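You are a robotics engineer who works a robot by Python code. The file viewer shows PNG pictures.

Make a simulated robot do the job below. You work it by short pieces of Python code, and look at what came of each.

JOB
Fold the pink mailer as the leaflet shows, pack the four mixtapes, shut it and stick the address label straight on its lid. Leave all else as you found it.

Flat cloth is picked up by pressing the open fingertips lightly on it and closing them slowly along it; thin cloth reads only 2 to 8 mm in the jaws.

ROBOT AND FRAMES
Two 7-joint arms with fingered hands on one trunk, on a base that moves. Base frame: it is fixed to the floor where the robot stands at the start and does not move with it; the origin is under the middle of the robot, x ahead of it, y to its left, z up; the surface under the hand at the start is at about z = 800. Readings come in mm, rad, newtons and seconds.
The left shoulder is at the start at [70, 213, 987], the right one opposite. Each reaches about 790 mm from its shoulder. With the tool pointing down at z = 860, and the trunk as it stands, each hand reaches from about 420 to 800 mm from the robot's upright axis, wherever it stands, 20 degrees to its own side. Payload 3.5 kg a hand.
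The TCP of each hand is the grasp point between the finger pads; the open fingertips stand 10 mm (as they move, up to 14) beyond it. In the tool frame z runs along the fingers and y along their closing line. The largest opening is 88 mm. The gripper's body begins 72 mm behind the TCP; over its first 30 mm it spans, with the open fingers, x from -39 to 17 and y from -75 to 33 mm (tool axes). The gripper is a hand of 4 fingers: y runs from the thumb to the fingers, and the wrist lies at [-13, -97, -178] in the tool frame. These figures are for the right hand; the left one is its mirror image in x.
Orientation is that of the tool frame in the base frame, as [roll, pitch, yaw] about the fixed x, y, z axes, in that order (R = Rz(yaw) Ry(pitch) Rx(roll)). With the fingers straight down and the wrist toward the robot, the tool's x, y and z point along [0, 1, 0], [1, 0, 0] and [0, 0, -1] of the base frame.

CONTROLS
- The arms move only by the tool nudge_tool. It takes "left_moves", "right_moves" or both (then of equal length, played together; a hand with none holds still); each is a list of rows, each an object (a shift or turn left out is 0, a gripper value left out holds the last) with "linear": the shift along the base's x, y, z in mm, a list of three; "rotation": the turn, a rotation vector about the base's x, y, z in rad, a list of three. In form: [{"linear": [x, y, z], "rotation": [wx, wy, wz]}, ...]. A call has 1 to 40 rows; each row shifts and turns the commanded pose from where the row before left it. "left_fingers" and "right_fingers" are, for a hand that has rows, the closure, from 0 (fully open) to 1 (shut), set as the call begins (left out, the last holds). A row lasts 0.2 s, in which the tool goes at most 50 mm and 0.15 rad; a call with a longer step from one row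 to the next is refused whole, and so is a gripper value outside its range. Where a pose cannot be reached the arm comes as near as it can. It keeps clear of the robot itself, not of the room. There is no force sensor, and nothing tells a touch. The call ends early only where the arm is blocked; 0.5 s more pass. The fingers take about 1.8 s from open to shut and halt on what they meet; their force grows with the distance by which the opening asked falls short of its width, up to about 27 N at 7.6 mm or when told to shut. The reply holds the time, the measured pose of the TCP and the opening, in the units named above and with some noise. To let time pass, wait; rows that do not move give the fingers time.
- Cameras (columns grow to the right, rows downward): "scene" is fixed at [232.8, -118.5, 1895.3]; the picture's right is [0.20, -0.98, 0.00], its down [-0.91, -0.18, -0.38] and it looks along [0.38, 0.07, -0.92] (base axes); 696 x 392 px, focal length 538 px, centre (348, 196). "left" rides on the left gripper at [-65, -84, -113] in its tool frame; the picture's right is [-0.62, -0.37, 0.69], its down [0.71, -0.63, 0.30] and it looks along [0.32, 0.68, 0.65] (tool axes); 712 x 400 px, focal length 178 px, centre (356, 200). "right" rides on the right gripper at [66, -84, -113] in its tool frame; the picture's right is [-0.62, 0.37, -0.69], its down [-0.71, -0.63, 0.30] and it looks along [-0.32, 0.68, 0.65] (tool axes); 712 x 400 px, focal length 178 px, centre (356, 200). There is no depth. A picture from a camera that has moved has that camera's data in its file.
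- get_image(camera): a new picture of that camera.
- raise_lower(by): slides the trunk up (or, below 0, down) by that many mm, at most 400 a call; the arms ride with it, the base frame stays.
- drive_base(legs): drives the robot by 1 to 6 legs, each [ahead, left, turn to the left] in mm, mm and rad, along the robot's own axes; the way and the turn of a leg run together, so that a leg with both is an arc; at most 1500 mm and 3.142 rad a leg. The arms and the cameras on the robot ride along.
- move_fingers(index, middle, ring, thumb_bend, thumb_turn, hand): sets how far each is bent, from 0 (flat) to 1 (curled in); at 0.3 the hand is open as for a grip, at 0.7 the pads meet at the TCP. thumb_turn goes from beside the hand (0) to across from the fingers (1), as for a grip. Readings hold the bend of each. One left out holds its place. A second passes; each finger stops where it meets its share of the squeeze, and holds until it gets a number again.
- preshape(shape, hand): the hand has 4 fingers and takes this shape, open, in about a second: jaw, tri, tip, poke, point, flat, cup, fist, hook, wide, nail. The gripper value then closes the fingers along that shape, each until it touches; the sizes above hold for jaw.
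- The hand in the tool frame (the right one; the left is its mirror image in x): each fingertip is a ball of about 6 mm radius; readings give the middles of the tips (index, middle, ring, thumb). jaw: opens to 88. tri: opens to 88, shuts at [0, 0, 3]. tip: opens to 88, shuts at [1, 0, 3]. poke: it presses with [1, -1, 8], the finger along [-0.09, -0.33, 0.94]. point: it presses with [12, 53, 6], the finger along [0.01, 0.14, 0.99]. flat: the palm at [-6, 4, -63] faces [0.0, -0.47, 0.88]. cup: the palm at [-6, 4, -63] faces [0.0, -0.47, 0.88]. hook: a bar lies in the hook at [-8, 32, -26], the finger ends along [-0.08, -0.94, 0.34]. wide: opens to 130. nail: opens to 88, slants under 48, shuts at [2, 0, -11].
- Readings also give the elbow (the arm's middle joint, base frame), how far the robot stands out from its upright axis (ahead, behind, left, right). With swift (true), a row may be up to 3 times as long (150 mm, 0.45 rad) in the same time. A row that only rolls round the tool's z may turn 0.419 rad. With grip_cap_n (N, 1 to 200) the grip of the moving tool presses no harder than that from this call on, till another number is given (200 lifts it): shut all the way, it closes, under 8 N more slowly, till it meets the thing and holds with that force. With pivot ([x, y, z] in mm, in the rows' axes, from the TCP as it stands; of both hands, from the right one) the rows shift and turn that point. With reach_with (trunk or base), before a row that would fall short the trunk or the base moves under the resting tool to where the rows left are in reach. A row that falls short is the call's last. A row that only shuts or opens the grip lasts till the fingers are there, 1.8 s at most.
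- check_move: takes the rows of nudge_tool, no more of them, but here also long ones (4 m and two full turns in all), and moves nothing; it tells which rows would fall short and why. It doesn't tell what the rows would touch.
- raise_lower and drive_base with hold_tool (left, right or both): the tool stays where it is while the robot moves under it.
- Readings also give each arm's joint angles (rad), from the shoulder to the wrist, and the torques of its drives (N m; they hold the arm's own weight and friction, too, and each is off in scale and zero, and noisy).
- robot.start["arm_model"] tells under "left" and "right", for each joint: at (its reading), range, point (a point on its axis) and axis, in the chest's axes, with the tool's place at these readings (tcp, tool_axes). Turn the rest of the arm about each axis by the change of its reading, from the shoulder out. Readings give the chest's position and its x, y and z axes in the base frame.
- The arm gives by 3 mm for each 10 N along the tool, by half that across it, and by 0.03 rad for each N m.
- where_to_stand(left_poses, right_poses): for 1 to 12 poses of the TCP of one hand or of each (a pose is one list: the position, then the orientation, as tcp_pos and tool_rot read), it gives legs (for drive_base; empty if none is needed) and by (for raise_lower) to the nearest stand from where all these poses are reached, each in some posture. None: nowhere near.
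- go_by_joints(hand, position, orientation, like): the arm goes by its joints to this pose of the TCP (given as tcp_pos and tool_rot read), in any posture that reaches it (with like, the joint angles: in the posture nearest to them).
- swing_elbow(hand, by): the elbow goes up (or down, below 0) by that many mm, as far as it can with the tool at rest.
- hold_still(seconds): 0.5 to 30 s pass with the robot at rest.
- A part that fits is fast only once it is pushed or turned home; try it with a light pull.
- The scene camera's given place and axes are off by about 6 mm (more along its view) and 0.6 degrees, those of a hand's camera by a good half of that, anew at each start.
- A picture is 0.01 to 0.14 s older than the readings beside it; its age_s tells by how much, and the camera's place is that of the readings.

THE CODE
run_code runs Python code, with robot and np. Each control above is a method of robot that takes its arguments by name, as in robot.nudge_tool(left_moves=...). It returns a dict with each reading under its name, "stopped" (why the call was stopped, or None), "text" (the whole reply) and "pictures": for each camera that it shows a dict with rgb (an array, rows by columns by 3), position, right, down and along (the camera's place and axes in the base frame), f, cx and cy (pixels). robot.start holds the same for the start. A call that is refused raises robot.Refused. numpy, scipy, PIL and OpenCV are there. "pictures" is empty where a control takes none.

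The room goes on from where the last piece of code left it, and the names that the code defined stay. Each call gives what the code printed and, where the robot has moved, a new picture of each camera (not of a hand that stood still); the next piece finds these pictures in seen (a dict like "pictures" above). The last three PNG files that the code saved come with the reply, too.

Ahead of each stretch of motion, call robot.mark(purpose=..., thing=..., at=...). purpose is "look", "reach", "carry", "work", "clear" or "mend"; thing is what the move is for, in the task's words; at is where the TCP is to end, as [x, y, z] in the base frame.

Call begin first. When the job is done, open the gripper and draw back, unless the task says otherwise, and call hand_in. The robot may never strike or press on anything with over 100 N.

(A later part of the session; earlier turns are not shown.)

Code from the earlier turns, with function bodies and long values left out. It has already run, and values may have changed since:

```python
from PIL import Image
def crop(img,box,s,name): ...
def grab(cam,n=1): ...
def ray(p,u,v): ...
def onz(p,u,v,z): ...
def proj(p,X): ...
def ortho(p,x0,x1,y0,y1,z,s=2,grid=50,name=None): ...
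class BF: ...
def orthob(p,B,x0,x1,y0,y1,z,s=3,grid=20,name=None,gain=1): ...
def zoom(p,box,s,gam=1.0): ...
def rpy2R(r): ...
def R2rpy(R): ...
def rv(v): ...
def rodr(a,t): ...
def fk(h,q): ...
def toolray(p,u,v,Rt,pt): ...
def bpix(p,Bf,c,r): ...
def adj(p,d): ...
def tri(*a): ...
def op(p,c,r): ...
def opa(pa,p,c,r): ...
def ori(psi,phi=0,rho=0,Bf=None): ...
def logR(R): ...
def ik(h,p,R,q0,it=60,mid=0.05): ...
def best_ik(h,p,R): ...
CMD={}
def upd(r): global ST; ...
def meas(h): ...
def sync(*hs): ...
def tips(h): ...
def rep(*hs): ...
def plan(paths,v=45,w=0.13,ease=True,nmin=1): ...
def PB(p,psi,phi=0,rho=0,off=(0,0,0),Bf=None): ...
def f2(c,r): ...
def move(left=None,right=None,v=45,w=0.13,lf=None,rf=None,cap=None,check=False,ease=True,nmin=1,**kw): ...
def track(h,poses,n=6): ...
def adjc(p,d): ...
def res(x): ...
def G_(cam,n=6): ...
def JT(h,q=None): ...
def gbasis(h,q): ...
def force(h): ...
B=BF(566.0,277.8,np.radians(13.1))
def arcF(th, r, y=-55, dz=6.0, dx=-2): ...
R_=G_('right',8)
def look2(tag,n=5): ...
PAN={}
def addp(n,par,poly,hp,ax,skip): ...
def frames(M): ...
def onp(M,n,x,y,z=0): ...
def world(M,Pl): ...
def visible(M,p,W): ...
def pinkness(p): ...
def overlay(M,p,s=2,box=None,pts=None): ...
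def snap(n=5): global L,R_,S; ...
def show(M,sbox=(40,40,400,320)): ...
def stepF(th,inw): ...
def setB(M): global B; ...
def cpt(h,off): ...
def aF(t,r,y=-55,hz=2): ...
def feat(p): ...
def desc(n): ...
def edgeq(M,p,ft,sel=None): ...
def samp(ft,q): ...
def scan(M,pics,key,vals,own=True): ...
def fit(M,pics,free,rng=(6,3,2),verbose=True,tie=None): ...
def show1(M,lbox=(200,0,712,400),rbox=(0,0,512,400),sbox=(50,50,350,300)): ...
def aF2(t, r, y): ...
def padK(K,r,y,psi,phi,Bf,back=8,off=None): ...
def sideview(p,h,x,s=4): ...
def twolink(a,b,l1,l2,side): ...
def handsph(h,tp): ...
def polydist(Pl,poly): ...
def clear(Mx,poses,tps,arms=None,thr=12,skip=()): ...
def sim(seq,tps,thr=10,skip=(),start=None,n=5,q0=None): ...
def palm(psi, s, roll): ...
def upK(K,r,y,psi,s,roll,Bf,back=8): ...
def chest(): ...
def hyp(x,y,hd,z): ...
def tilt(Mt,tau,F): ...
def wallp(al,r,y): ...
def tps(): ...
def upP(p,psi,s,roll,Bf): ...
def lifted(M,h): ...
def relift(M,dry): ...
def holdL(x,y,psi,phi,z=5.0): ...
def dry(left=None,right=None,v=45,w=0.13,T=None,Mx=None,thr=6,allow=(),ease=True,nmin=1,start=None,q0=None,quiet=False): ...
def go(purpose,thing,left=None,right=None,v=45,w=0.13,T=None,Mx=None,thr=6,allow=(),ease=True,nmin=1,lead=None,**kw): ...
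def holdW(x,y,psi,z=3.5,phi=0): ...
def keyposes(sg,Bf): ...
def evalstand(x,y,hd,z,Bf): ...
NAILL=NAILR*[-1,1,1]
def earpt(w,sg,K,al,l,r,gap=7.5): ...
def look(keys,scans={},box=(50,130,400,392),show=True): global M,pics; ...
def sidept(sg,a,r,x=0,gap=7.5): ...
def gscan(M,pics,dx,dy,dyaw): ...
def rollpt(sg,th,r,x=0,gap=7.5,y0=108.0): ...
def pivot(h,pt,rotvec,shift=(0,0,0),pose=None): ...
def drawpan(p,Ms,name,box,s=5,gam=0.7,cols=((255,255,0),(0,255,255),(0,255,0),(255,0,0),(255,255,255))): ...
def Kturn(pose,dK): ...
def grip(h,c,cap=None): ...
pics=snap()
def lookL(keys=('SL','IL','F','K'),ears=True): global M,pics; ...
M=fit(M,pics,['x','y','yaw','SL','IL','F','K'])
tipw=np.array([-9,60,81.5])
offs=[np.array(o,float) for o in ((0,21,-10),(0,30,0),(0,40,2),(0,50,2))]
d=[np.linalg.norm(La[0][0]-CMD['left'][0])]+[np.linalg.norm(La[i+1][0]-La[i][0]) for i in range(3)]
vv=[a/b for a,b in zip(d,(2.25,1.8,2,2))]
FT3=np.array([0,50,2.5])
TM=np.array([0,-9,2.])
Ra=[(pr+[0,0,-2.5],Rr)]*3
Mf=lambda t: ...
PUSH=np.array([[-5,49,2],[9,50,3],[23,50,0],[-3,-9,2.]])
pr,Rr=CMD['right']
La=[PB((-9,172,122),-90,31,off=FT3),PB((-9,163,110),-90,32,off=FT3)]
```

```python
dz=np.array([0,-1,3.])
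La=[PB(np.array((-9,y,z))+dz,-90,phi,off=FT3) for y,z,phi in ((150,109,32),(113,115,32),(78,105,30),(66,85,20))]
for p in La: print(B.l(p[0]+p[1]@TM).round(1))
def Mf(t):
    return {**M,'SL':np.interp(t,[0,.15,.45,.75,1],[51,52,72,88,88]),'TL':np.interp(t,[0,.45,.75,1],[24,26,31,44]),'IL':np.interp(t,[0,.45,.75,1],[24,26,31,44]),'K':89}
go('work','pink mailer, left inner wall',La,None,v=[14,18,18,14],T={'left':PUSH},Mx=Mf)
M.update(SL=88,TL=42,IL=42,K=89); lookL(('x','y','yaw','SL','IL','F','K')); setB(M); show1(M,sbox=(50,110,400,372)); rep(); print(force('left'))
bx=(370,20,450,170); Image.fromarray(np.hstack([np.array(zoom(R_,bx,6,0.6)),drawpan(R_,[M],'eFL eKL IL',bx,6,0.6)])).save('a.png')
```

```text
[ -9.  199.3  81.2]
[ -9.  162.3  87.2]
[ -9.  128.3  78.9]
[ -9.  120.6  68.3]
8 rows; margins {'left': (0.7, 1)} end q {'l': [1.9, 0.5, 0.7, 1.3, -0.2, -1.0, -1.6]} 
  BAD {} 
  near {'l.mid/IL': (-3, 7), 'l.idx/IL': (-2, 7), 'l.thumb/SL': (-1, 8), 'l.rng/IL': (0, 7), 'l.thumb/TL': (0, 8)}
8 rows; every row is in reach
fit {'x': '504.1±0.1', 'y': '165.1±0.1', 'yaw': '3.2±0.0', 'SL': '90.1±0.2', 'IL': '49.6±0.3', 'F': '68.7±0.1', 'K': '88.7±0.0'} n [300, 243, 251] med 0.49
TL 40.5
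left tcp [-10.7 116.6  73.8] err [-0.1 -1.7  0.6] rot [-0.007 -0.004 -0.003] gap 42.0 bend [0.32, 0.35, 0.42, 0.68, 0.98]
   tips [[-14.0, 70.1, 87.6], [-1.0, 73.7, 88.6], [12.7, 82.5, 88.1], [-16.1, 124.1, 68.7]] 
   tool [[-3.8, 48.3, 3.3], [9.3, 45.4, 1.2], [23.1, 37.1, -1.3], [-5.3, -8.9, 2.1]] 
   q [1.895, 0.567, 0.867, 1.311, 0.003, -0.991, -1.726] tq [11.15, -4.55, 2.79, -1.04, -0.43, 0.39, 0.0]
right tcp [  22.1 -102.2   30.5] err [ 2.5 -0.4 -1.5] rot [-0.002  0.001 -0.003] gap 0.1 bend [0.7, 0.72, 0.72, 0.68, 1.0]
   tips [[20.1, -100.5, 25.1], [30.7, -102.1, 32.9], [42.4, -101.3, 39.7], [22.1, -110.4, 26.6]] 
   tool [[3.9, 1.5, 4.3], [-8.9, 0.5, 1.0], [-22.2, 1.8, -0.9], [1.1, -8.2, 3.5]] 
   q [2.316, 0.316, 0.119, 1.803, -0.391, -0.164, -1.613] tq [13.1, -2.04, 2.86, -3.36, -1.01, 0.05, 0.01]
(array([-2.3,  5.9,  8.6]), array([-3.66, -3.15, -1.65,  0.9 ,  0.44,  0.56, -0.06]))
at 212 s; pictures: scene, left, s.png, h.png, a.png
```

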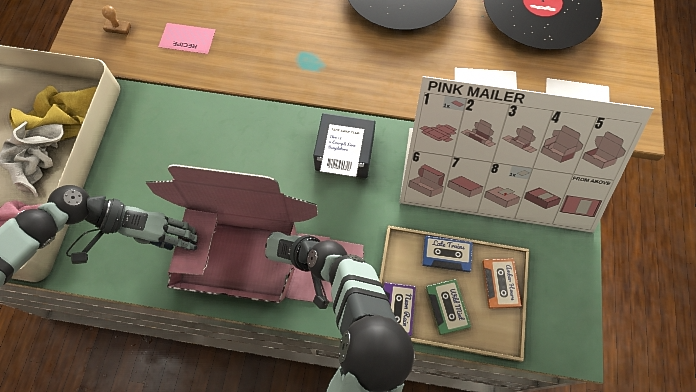

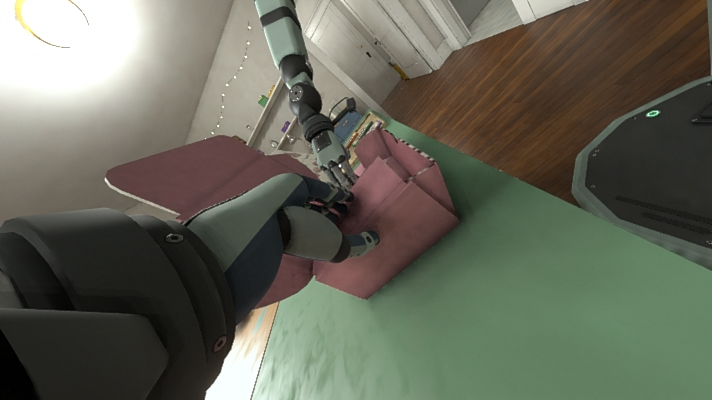

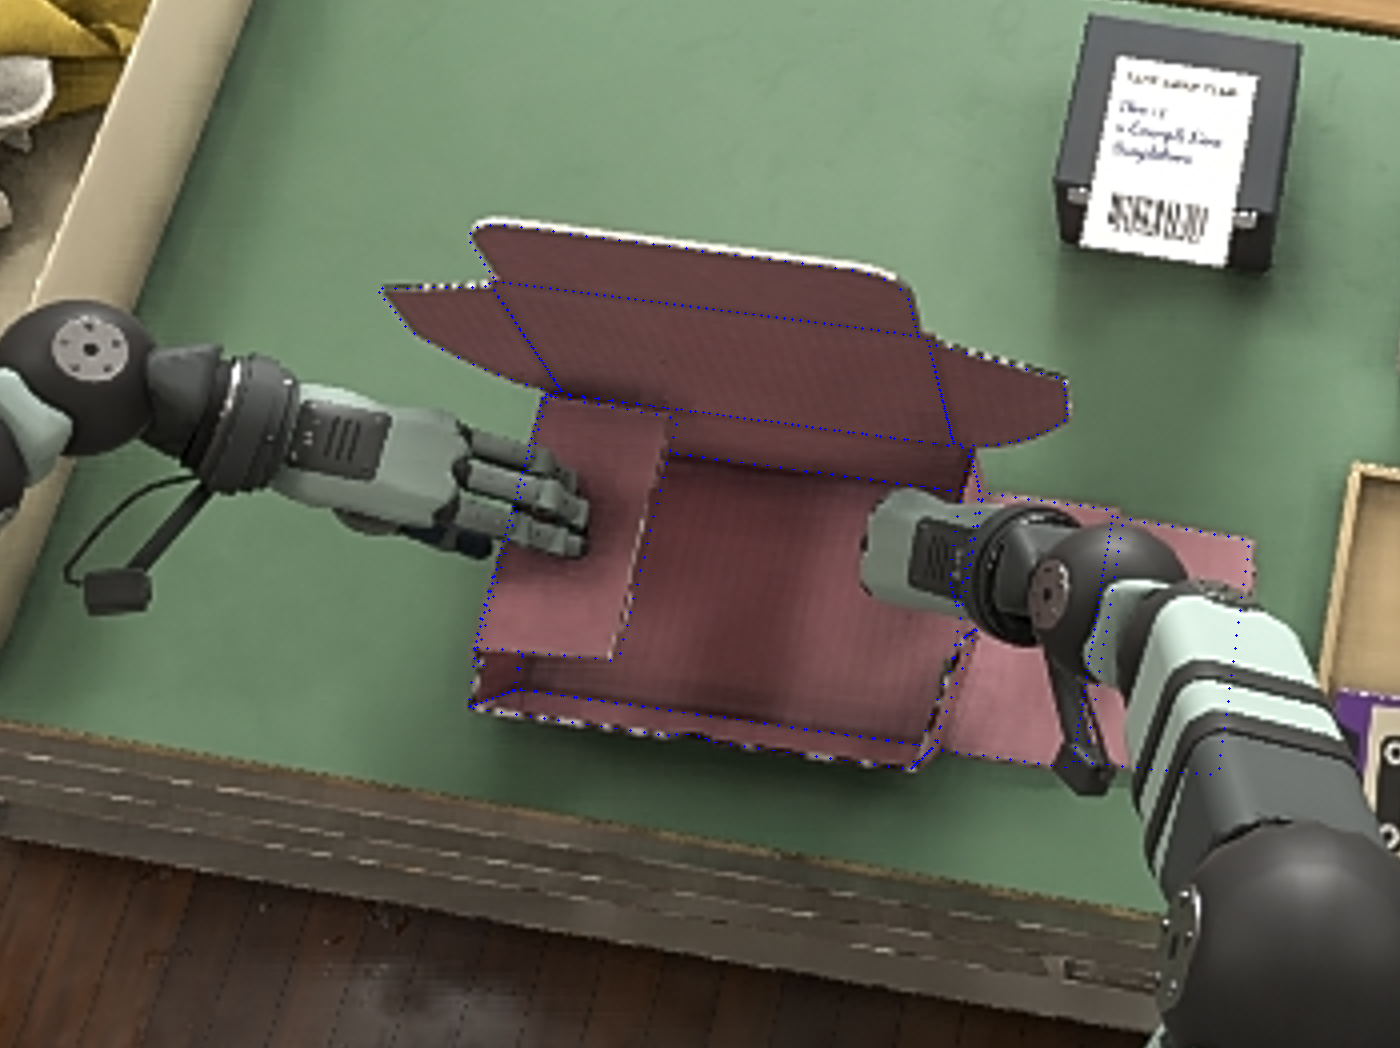

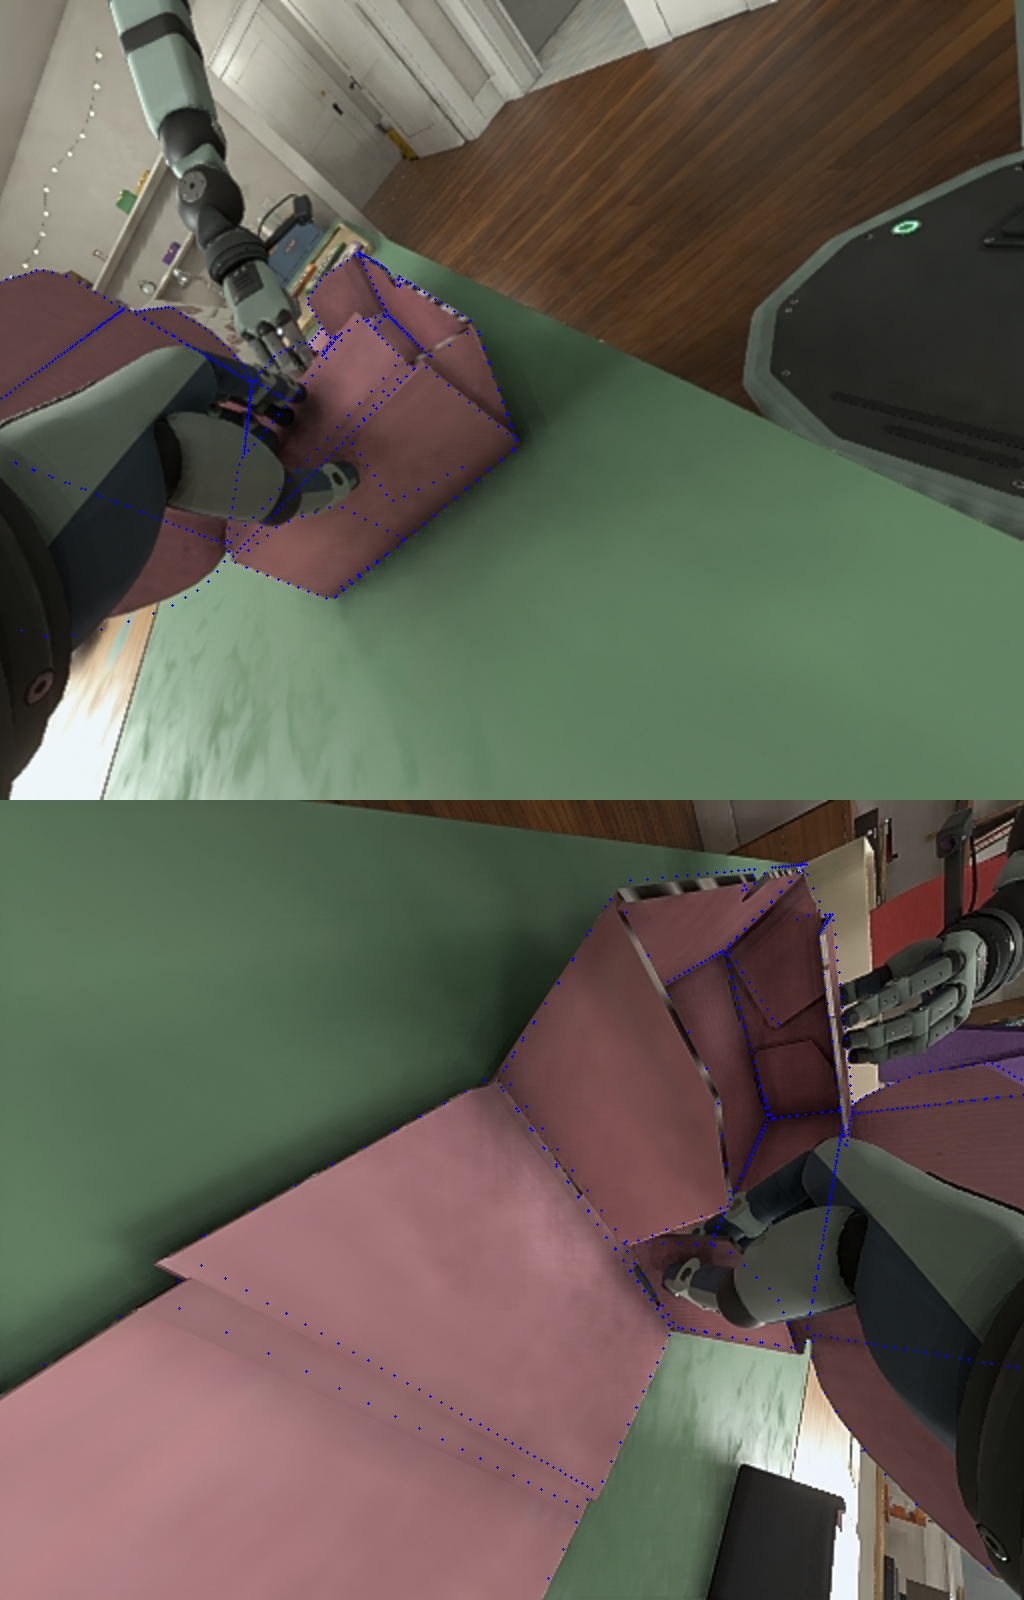

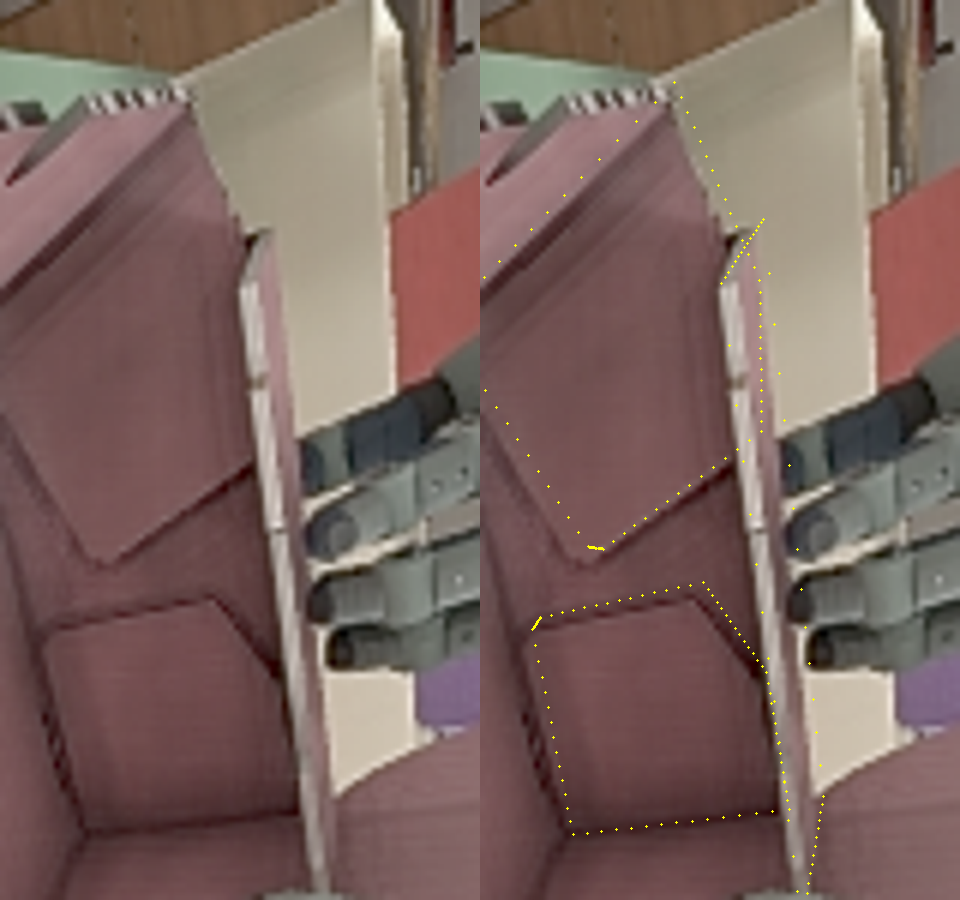

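```python
M['eFL']=96; M['eKL']=92
La=[PB(np.array((-9,y,z))+[0,1,1],-90,phi,off=FT3) for y,z,phi in ((66,74,16),(64,58,11))]
for p in La: print(B.l(p[0]+p[1]@TM).round(1))
go('work','pink mailer, left inner wall',La,None,v=9,T={'left':PUSH},Mx=lambda t:{**M,'SL':86,'TL':45+15*t,'IL':45+15*t})
M.update(SL=86,TL=58,IL=58); lookL(('x','y','yaw','SL','IL','F','K')); setB(M); show1(M,sbox=(50,110,400,372)); rep('left'); print(force('left'))
bx=(350,20,450,170); Image.fromarray(np.hstack([np.array(zoom(R_,bx,6,0.6)),drawpan(R_,[M],'eFL eKL IL',bx,6,0.6)])).save('a.png')
```

```text
[ -9.  123.9  59.2]
[ -9.  123.   48.2]
3 rows; margins {'left': (0.86, 3)} end q {'l': [2.0, 0.5, 0.7, 1.3, 0.0, -0.9, -1.7]} 
  BAD {} 
  near {'l.mid/IL': (-4, 3), 'l.idx/IL': (-4, 3), 'l.rng/IL': (-1, 2), 'l.thumb/SL': (0, 2)}
3 rows; every row is in reach
fit {'x': '504.6±0.1', 'y': '163.8±0.1', 'yaw': '3.3±0.0', 'SL': '88.5±0.2', 'IL': '47.6±0.4', 'F': '68.2±0.2', 'K': '88.4±0.0'} n [291, 179, 233] med 0.47
TL 50.5
left tcp [ -7.2 115.7  64.5] err [ 2.  -0.2 12.6] rot [-0.049 -0.017 -0.002] gap 48.5 bend [0.26, 0.26, 0.29, 0.68, 0.98]
   tips [[-11.9, 62.9, 77.6], [2.2, 60.5, 77.2], [15.7, 65.6, 77.3], [-12.6, 124.0, 59.9]] 
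   tool [[-4.3, 54.5, -0.2], [9.8, 56.6, 1.0], [23.3, 51.6, -0.1], [-5.5, -9.1, 2.4]] 
   q [1.948, 0.489, 0.792, 1.306, 0.044, -0.956, -1.744] tq [1.96, -7.96, -1.89, 0.86, 2.13, 1.18, -0.04]
(array([-3.8,  9.4, 29.8]), array([-13.09,  -6.65,  -6.04,   3.19,   2.94,   1.34,  -0.09]))
at 215 s; pictures: scene, left, s.png, h.png, a.png
```

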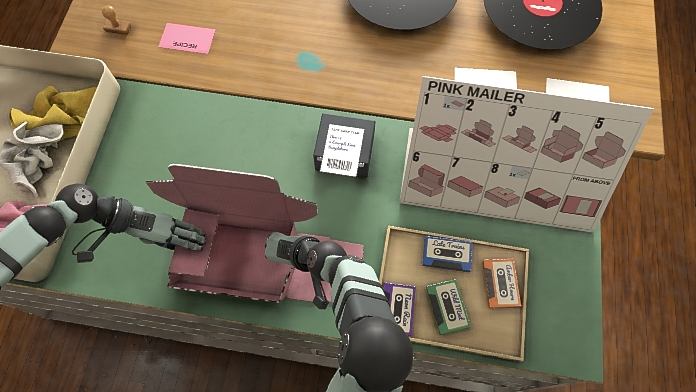

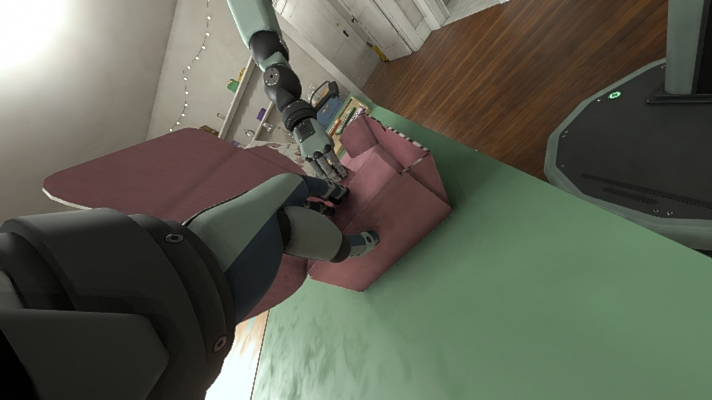

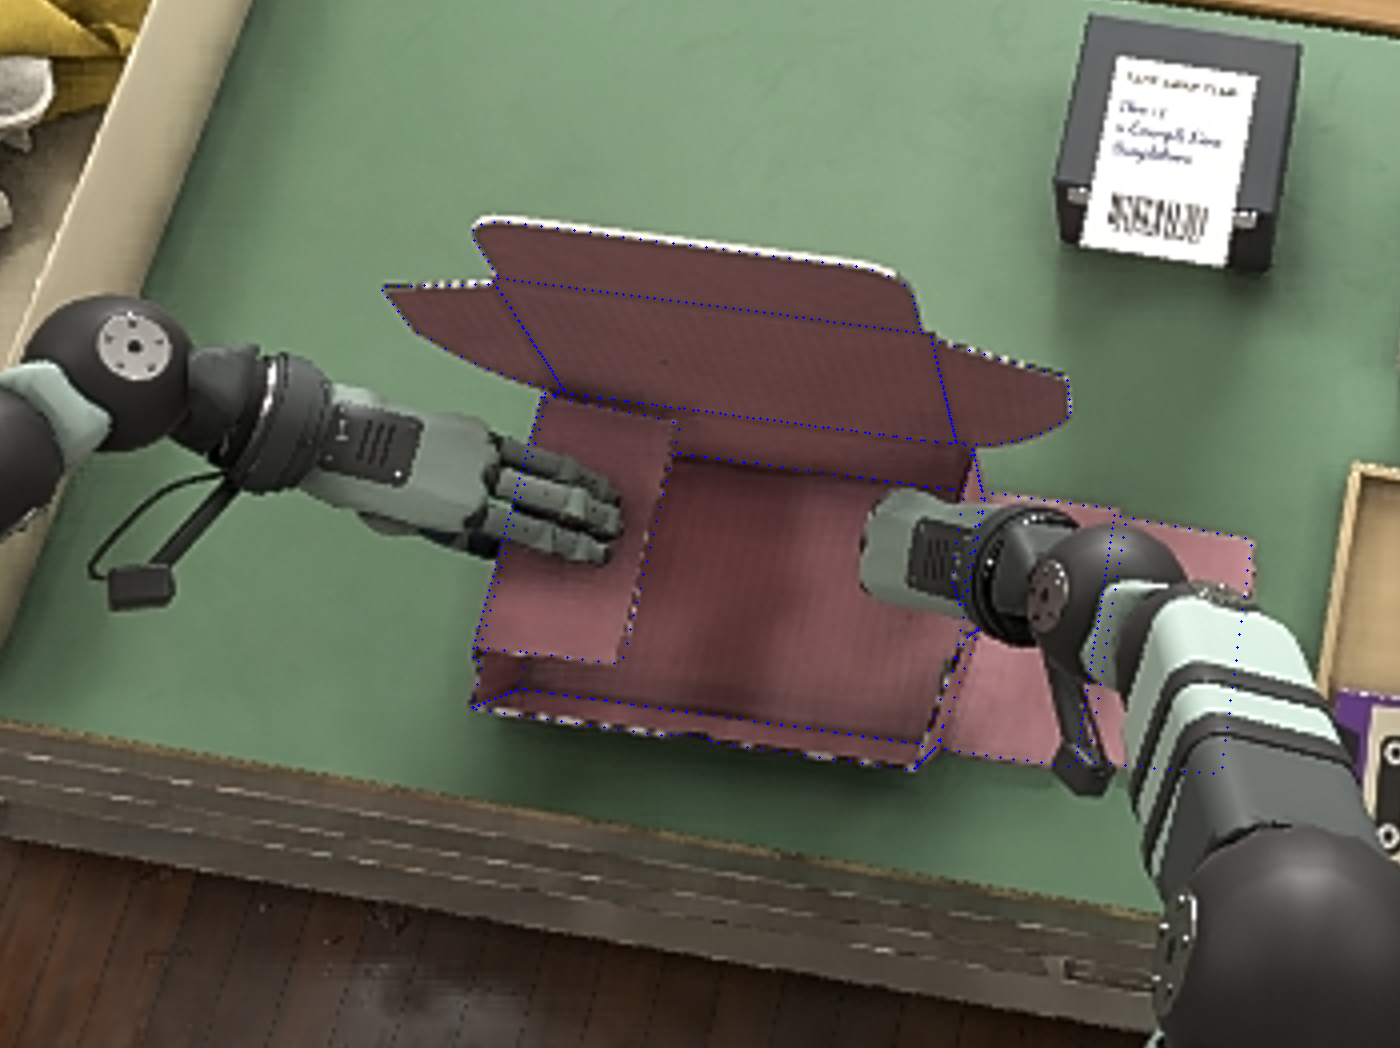

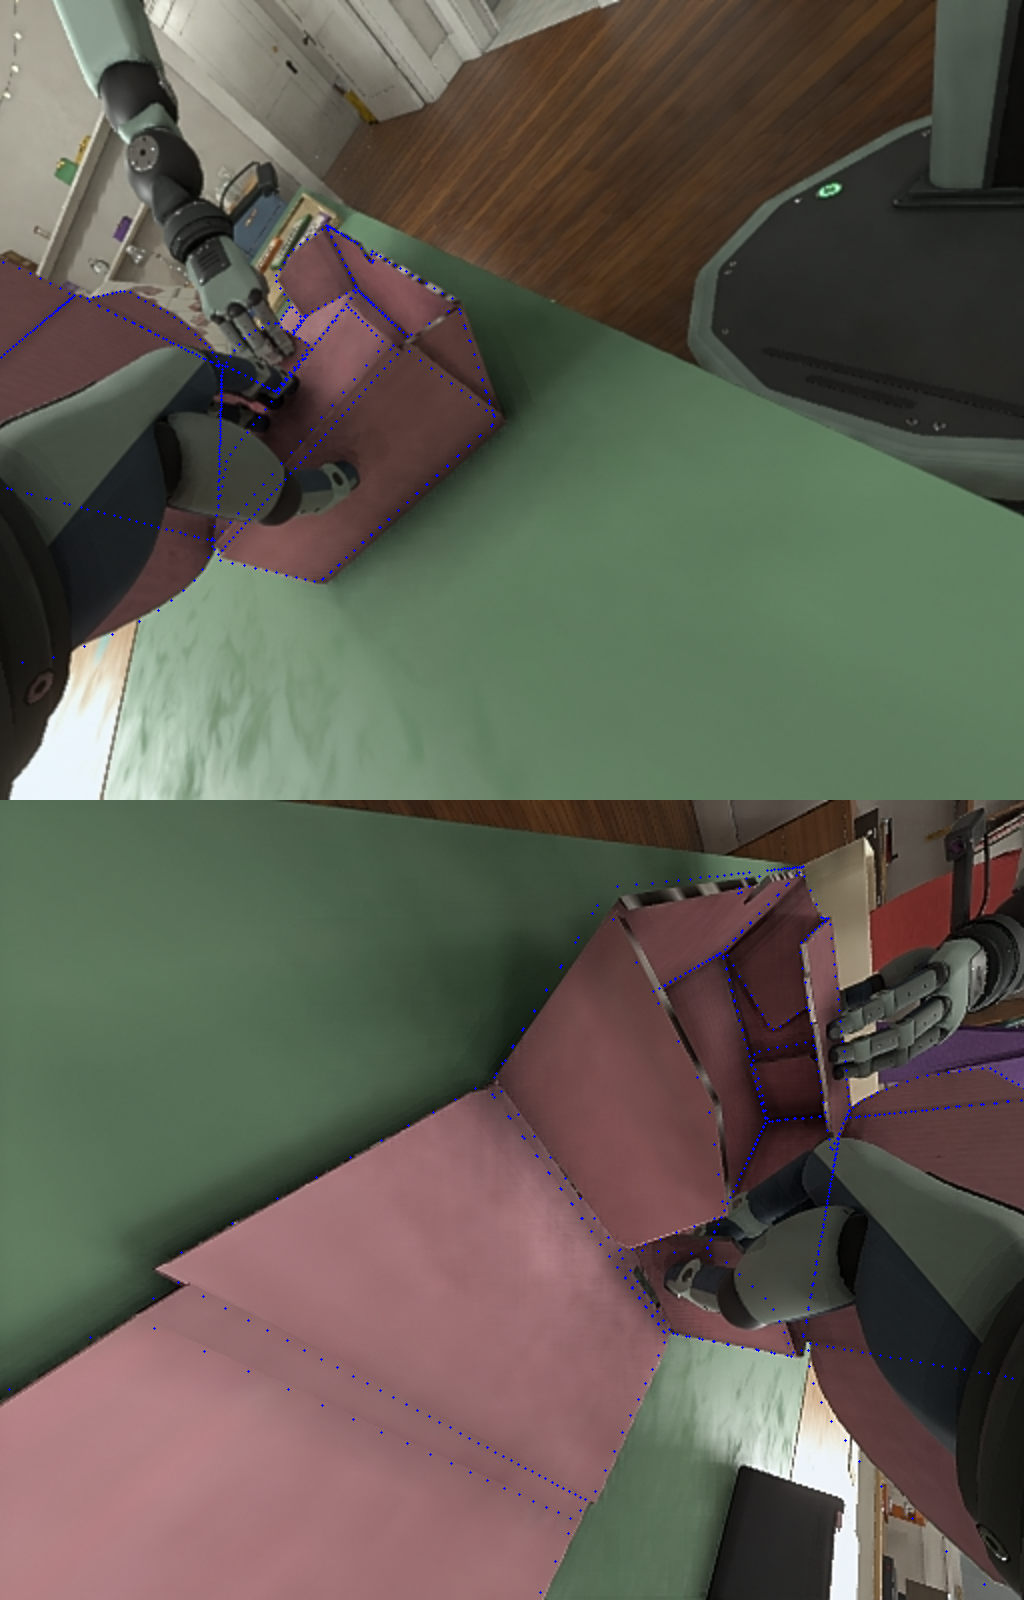

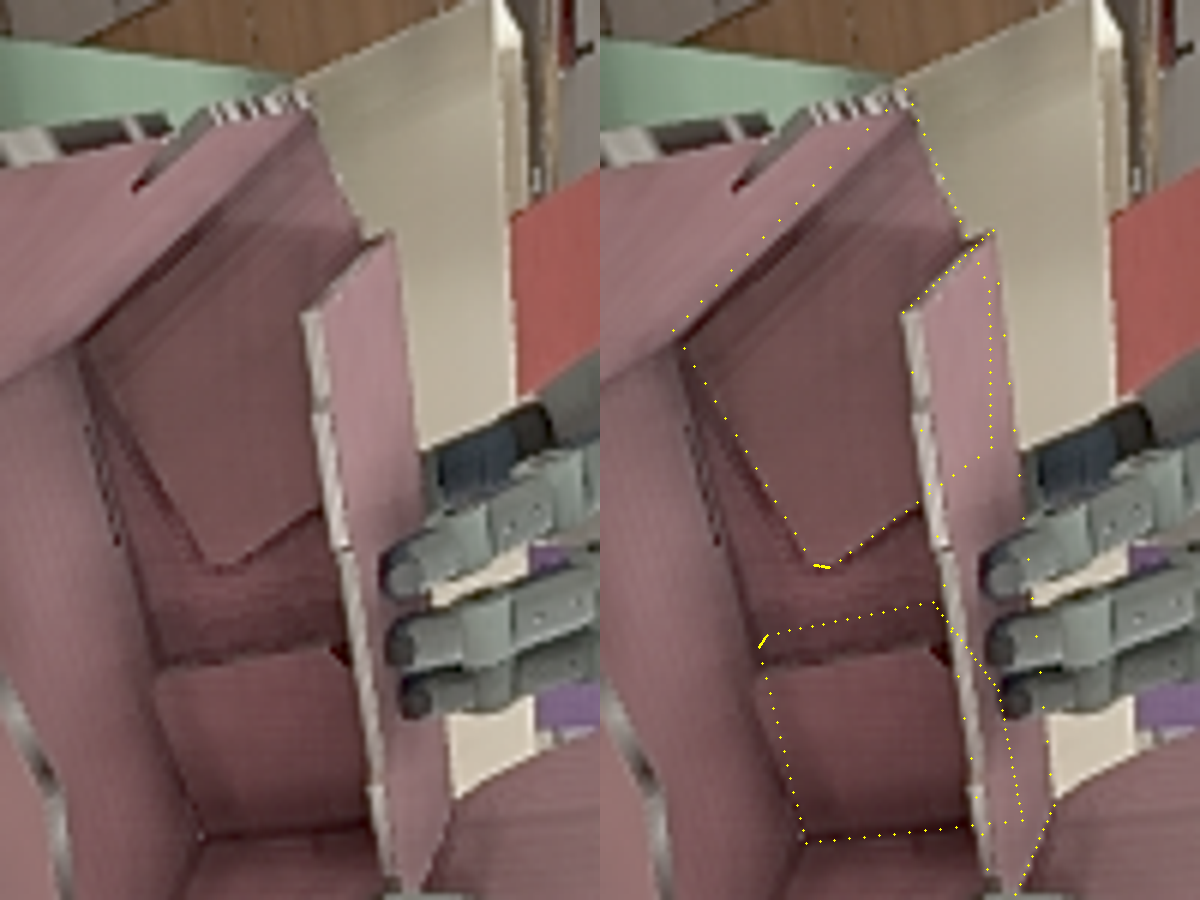

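```python
La=[PB((-9,66,78),-90,15,off=FT3),PB((-9,66,85),-90,17,off=FT3)]
go('mend','pink mailer, left inner wall',La,None,v=10,T={'left':PUSH},Mx={**M,'TL':45,'IL':45})
cur=CMD['right']
go('clear','pink mailer, back wall',None,[Kturn(cur,d) for d in (-10,-20)],v=14,w=0.1,Mx=lambda t:{**M,'K':88-20*t,'eKR':98})
M.update(SL=89,TL=45,IL=45,K=68,eKR=95); pics=snap(); M=scan(M,pics,'K',np.arange(55,96,1.),own=False); M=fit(M,pics,['x','y','yaw','SL','IL','F','K']); setB(M); rep(); print(force('left'))
bx=(350,20,480,190); Image.fromarray(np.hstack([np.array(zoom(R_,bx,5,0.6)),drawpan(R_,[M],'eFL eKL IL',bx,5,0.6)])).save('a.png')
```

```text
3 rows; margins {'left': (0.87, 1)} end q {'l': [1.9, 0.5, 0.8, 1.3, -0.0, -1.0, -1.7]} 
  BAD {} 
  near {'l.mid/IL': (-7, 1), 'l.rng/IL': (-7, 2), 'l.idx/IL': (-5, 1), 'l.thumb/SL': (1, 3), 'l.thumb/TL': (3, 3)}
3 rows; every row is in reach
4 rows; margins {'right': (0.66, 1)} end q {'r': [2.2, 0.3, 0.2, 1.4, -0.4, -0.7, -1.3]} 
  BAD {} 
  near {'r.idx/eKR': (-3, 1), 'r.mid/eKR': (-3, 1), 'r.rng/eKR': (-2, 1), 'r.thumb/eKR': (-2, 2)}
4 rows; every row is in reach
fit {'x': '505.2±0.1', 'y': '163.4±0.1', 'yaw': '3.9±0.0', 'SL': '87.8±0.2', 'IL': '49.4±0.4', 'F': '69.9±0.2', 'K': '70.3±0.0'} n [298, 216, 264] med 0.42
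left tcp [ -8.3 113.4  71.9] err [ 0.2 -1.6 -0.9] rot [-0.002  0.003 -0.002] gap 41.8 bend [0.31, 0.29, 0.3, 0.68, 1.0]
   tips [[-12.4, 67.1, 83.0], [0.5, 63.8, 83.5], [13.7, 65.8, 86.8], [-10.1, 121.3, 67.4]] 
   tool [[-3.6, 47.6, 3.0], [9.3, 50.7, 3.4], [22.5, 49.7, -0.4], [-1.9, -8.9, 2.0]] 
   q [1.927, 0.52, 0.831, 1.302, 0.019, -0.99, -1.717] tq [13.39, -2.22, 3.32, -1.52, -0.71, 0.0, 0.02]
right tcp [  35.7 -102.3   43.9] err [ 4.7 -1.8 -3.1] rot [-0.001 -0.001 -0.004] gap 0.1 bend [0.71, 0.71, 0.72, 0.68, 1.0]
   tips [[29.7, -100.6, 40.2], [43.6, -101.2, 42.4], [58.1, -101.7, 46.1], [34.5, -109.9, 42.1]] 
   tool [[6.2, 1.3, 3.5], [-7.7, 1.4, 1.8], [-22.4, 1.7, -1.4], [0.9, -7.7, 1.7]] 
   q [2.189, 0.328, 0.218, 1.429, -0.382, -0.684, -1.314] tq [15.12, -1.26, 3.22, -4.79, -0.9, 0.0, 0.04]
(array([-0.5,  1.9,  3.5]), array([-1.58, -0.87, -0.97,  0.64,  0.12,  0.16, -0.04]))
at 217 s; pictures: scene, right, left, a.png
```

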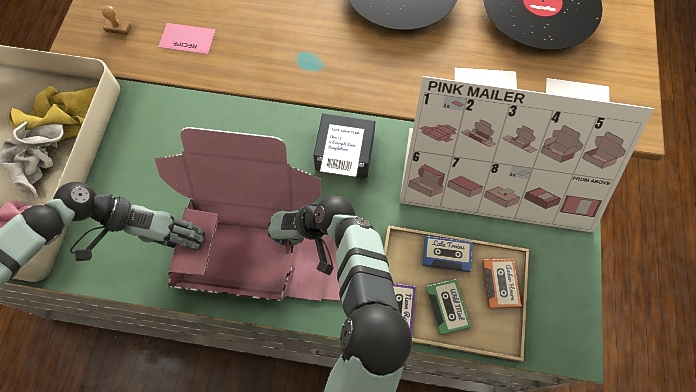

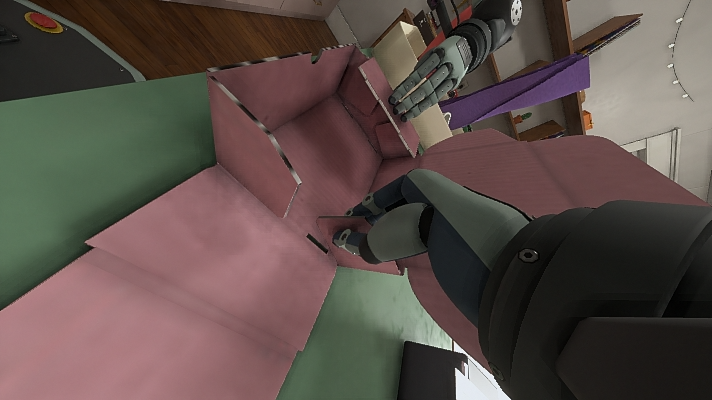

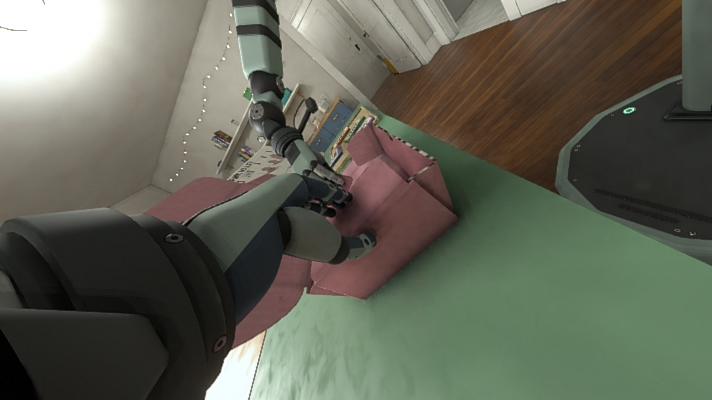

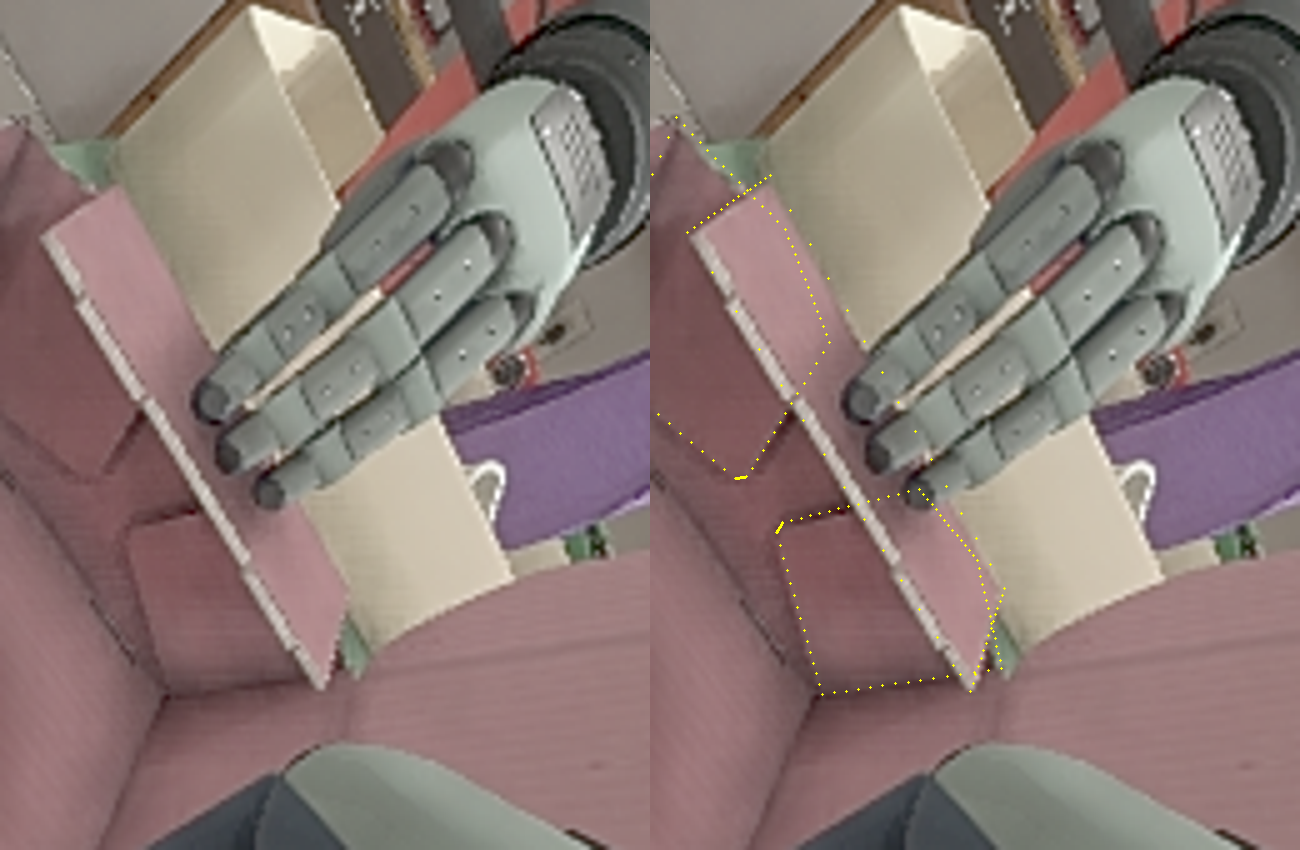

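```python
robot.mark(purpose='clear',thing='pink mailer, back right ear',at=CMD['right'][0].round().tolist())
upd(robot.move_fingers(index=0.03,middle=0.03,ring=0.03,thumb_bend=0.0,hand='right')); rep('right')
WID=np.array([[8,80,-17],[-8,84,-12],[-26,79,-16],[0,-78,-17.]])
M['K']=66; M['eKR']=78
Ra=[PB((33,-103,85),80,0),PB((5,-100,105),40,2),PB((-24,-102,88),-6,5)]
dry(None,Ra,T={'right':WID}); move(right=Ra,check=True)
```

```text
right tcp [  35.8 -102.1   44.2] err [ 4.9 -1.6 -2.8] rot [ 0.001  0.    -0.005] gap 62.7 bend [0.54, 0.46, 0.46, 0.16, 1.0]
   tips [[31.7, -85.1, 38.1], [46.5, -73.4, 37.3], [60.4, -72.3, 40.8], [42.9, -161.5, 46.5]] 
   tool [[5.2, 16.6, 6.2], [-8.9, 29.1, 7.7], [-22.9, 30.9, 4.7], [-10.2, -59.0, -2.9]] 
   q [2.187, 0.328, 0.22, 1.426, -0.38, -0.689, -1.312] tq [14.9, -1.52, 2.76, -4.04, -0.72, 0.08, -0.02]
15 rows; margins {'right': (0.4, 13)} end q {'r': [2.4, 0.2, 0.7, 2.1, 0.9, 0.2, 0.3]} 
  BAD {} 
  near {}
15 rows; every row is in reach
at 218 s; pictures: scene, right
```

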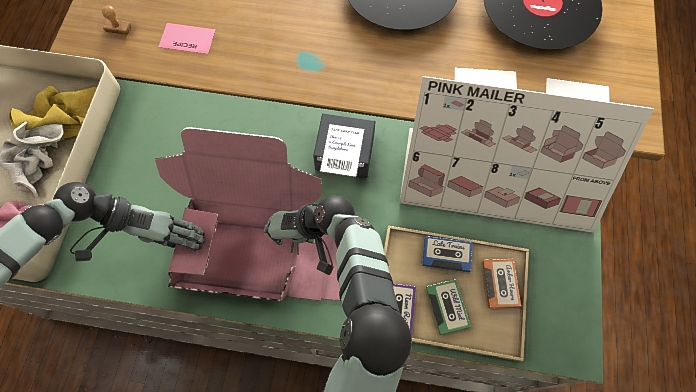

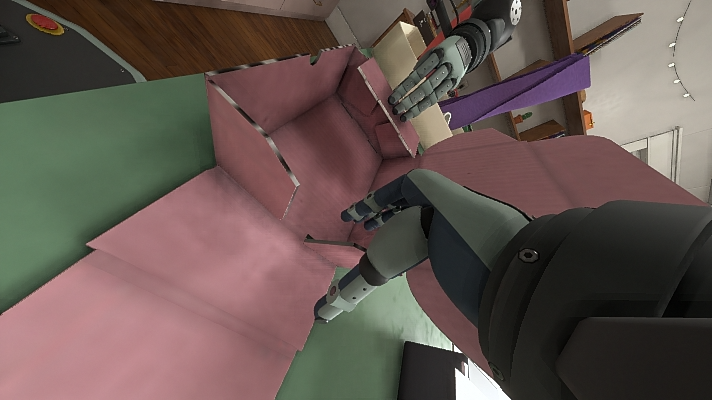

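```python
go('reach','pink mailer, front wall and back right ear',None,Ra,v=[25,45,35],T={'right':WID})
pics=snap(); M=scan(M,pics,'K',np.arange(55,80,1.),own=False); M=scan(M,pics,'eKR',np.arange(60,100,1.)); M=fit(M,pics,['x','y','yaw','F','K','eKR','eFR']); setB(M); rep('right'); show1(M,sbox=(50,110,400,372))
print([B.l(onp(M,'eKR',x,y)).round(1).tolist() for x,y in PAN['eKR']['poly']])
```

```text
15 rows; margins {'right': (0.4, 14)} end q {'r': [2.5, 0.2, 0.7, 2.1, 0.9, 0.2, 0.3]} 
  BAD {} 
  near {}
15 rows; every row is in reach
fit {'x': '506.8±0.1', 'y': '163.0±0.1', 'yaw': '3.9±0.0', 'F': '69.3±0.1', 'K': '70.7±0.1', 'eKR': '72.8±0.5', 'eFR': '77.4±0.4'} n [273, 203, 202] med 0.50
right tcp [ -22.6 -101.9   84.4] err [ 2.9 -0.4 -3.6] rot [-0.     0.005 -0.005] gap 68.3 bend [0.53, 0.03, 0.03, 0.02, 1.0]
   tips [[-4.2, -99.1, 80.3], [60.9, -120.5, 103.4], [51.1, -136.8, 108.1], [-86.9, -105.2, 86.0]] 
   tool [[4.8, 17.6, 5.6], [-9.4, 86.3, -11.9], [-26.7, 78.7, -17.2], [-10.2, -63.2, -6.8]] 
   q [2.613, -0.023, 0.428, 2.126, 0.552, 0.152, 0.438] tq [10.36, 1.63, 1.03, -4.01, 0.45, 0.32, -0.06]
[[69.3, -108.8, 4.4], [13.2, -127.2, 24.0], [11.7, -128.1, 27.7], [26.4, -128.1, 69.7], [54.1, -120.4, 74.3], [90.4, -108.8, 64.6]]
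at 222 s; pictures: scene, right, s.png, h.png
```

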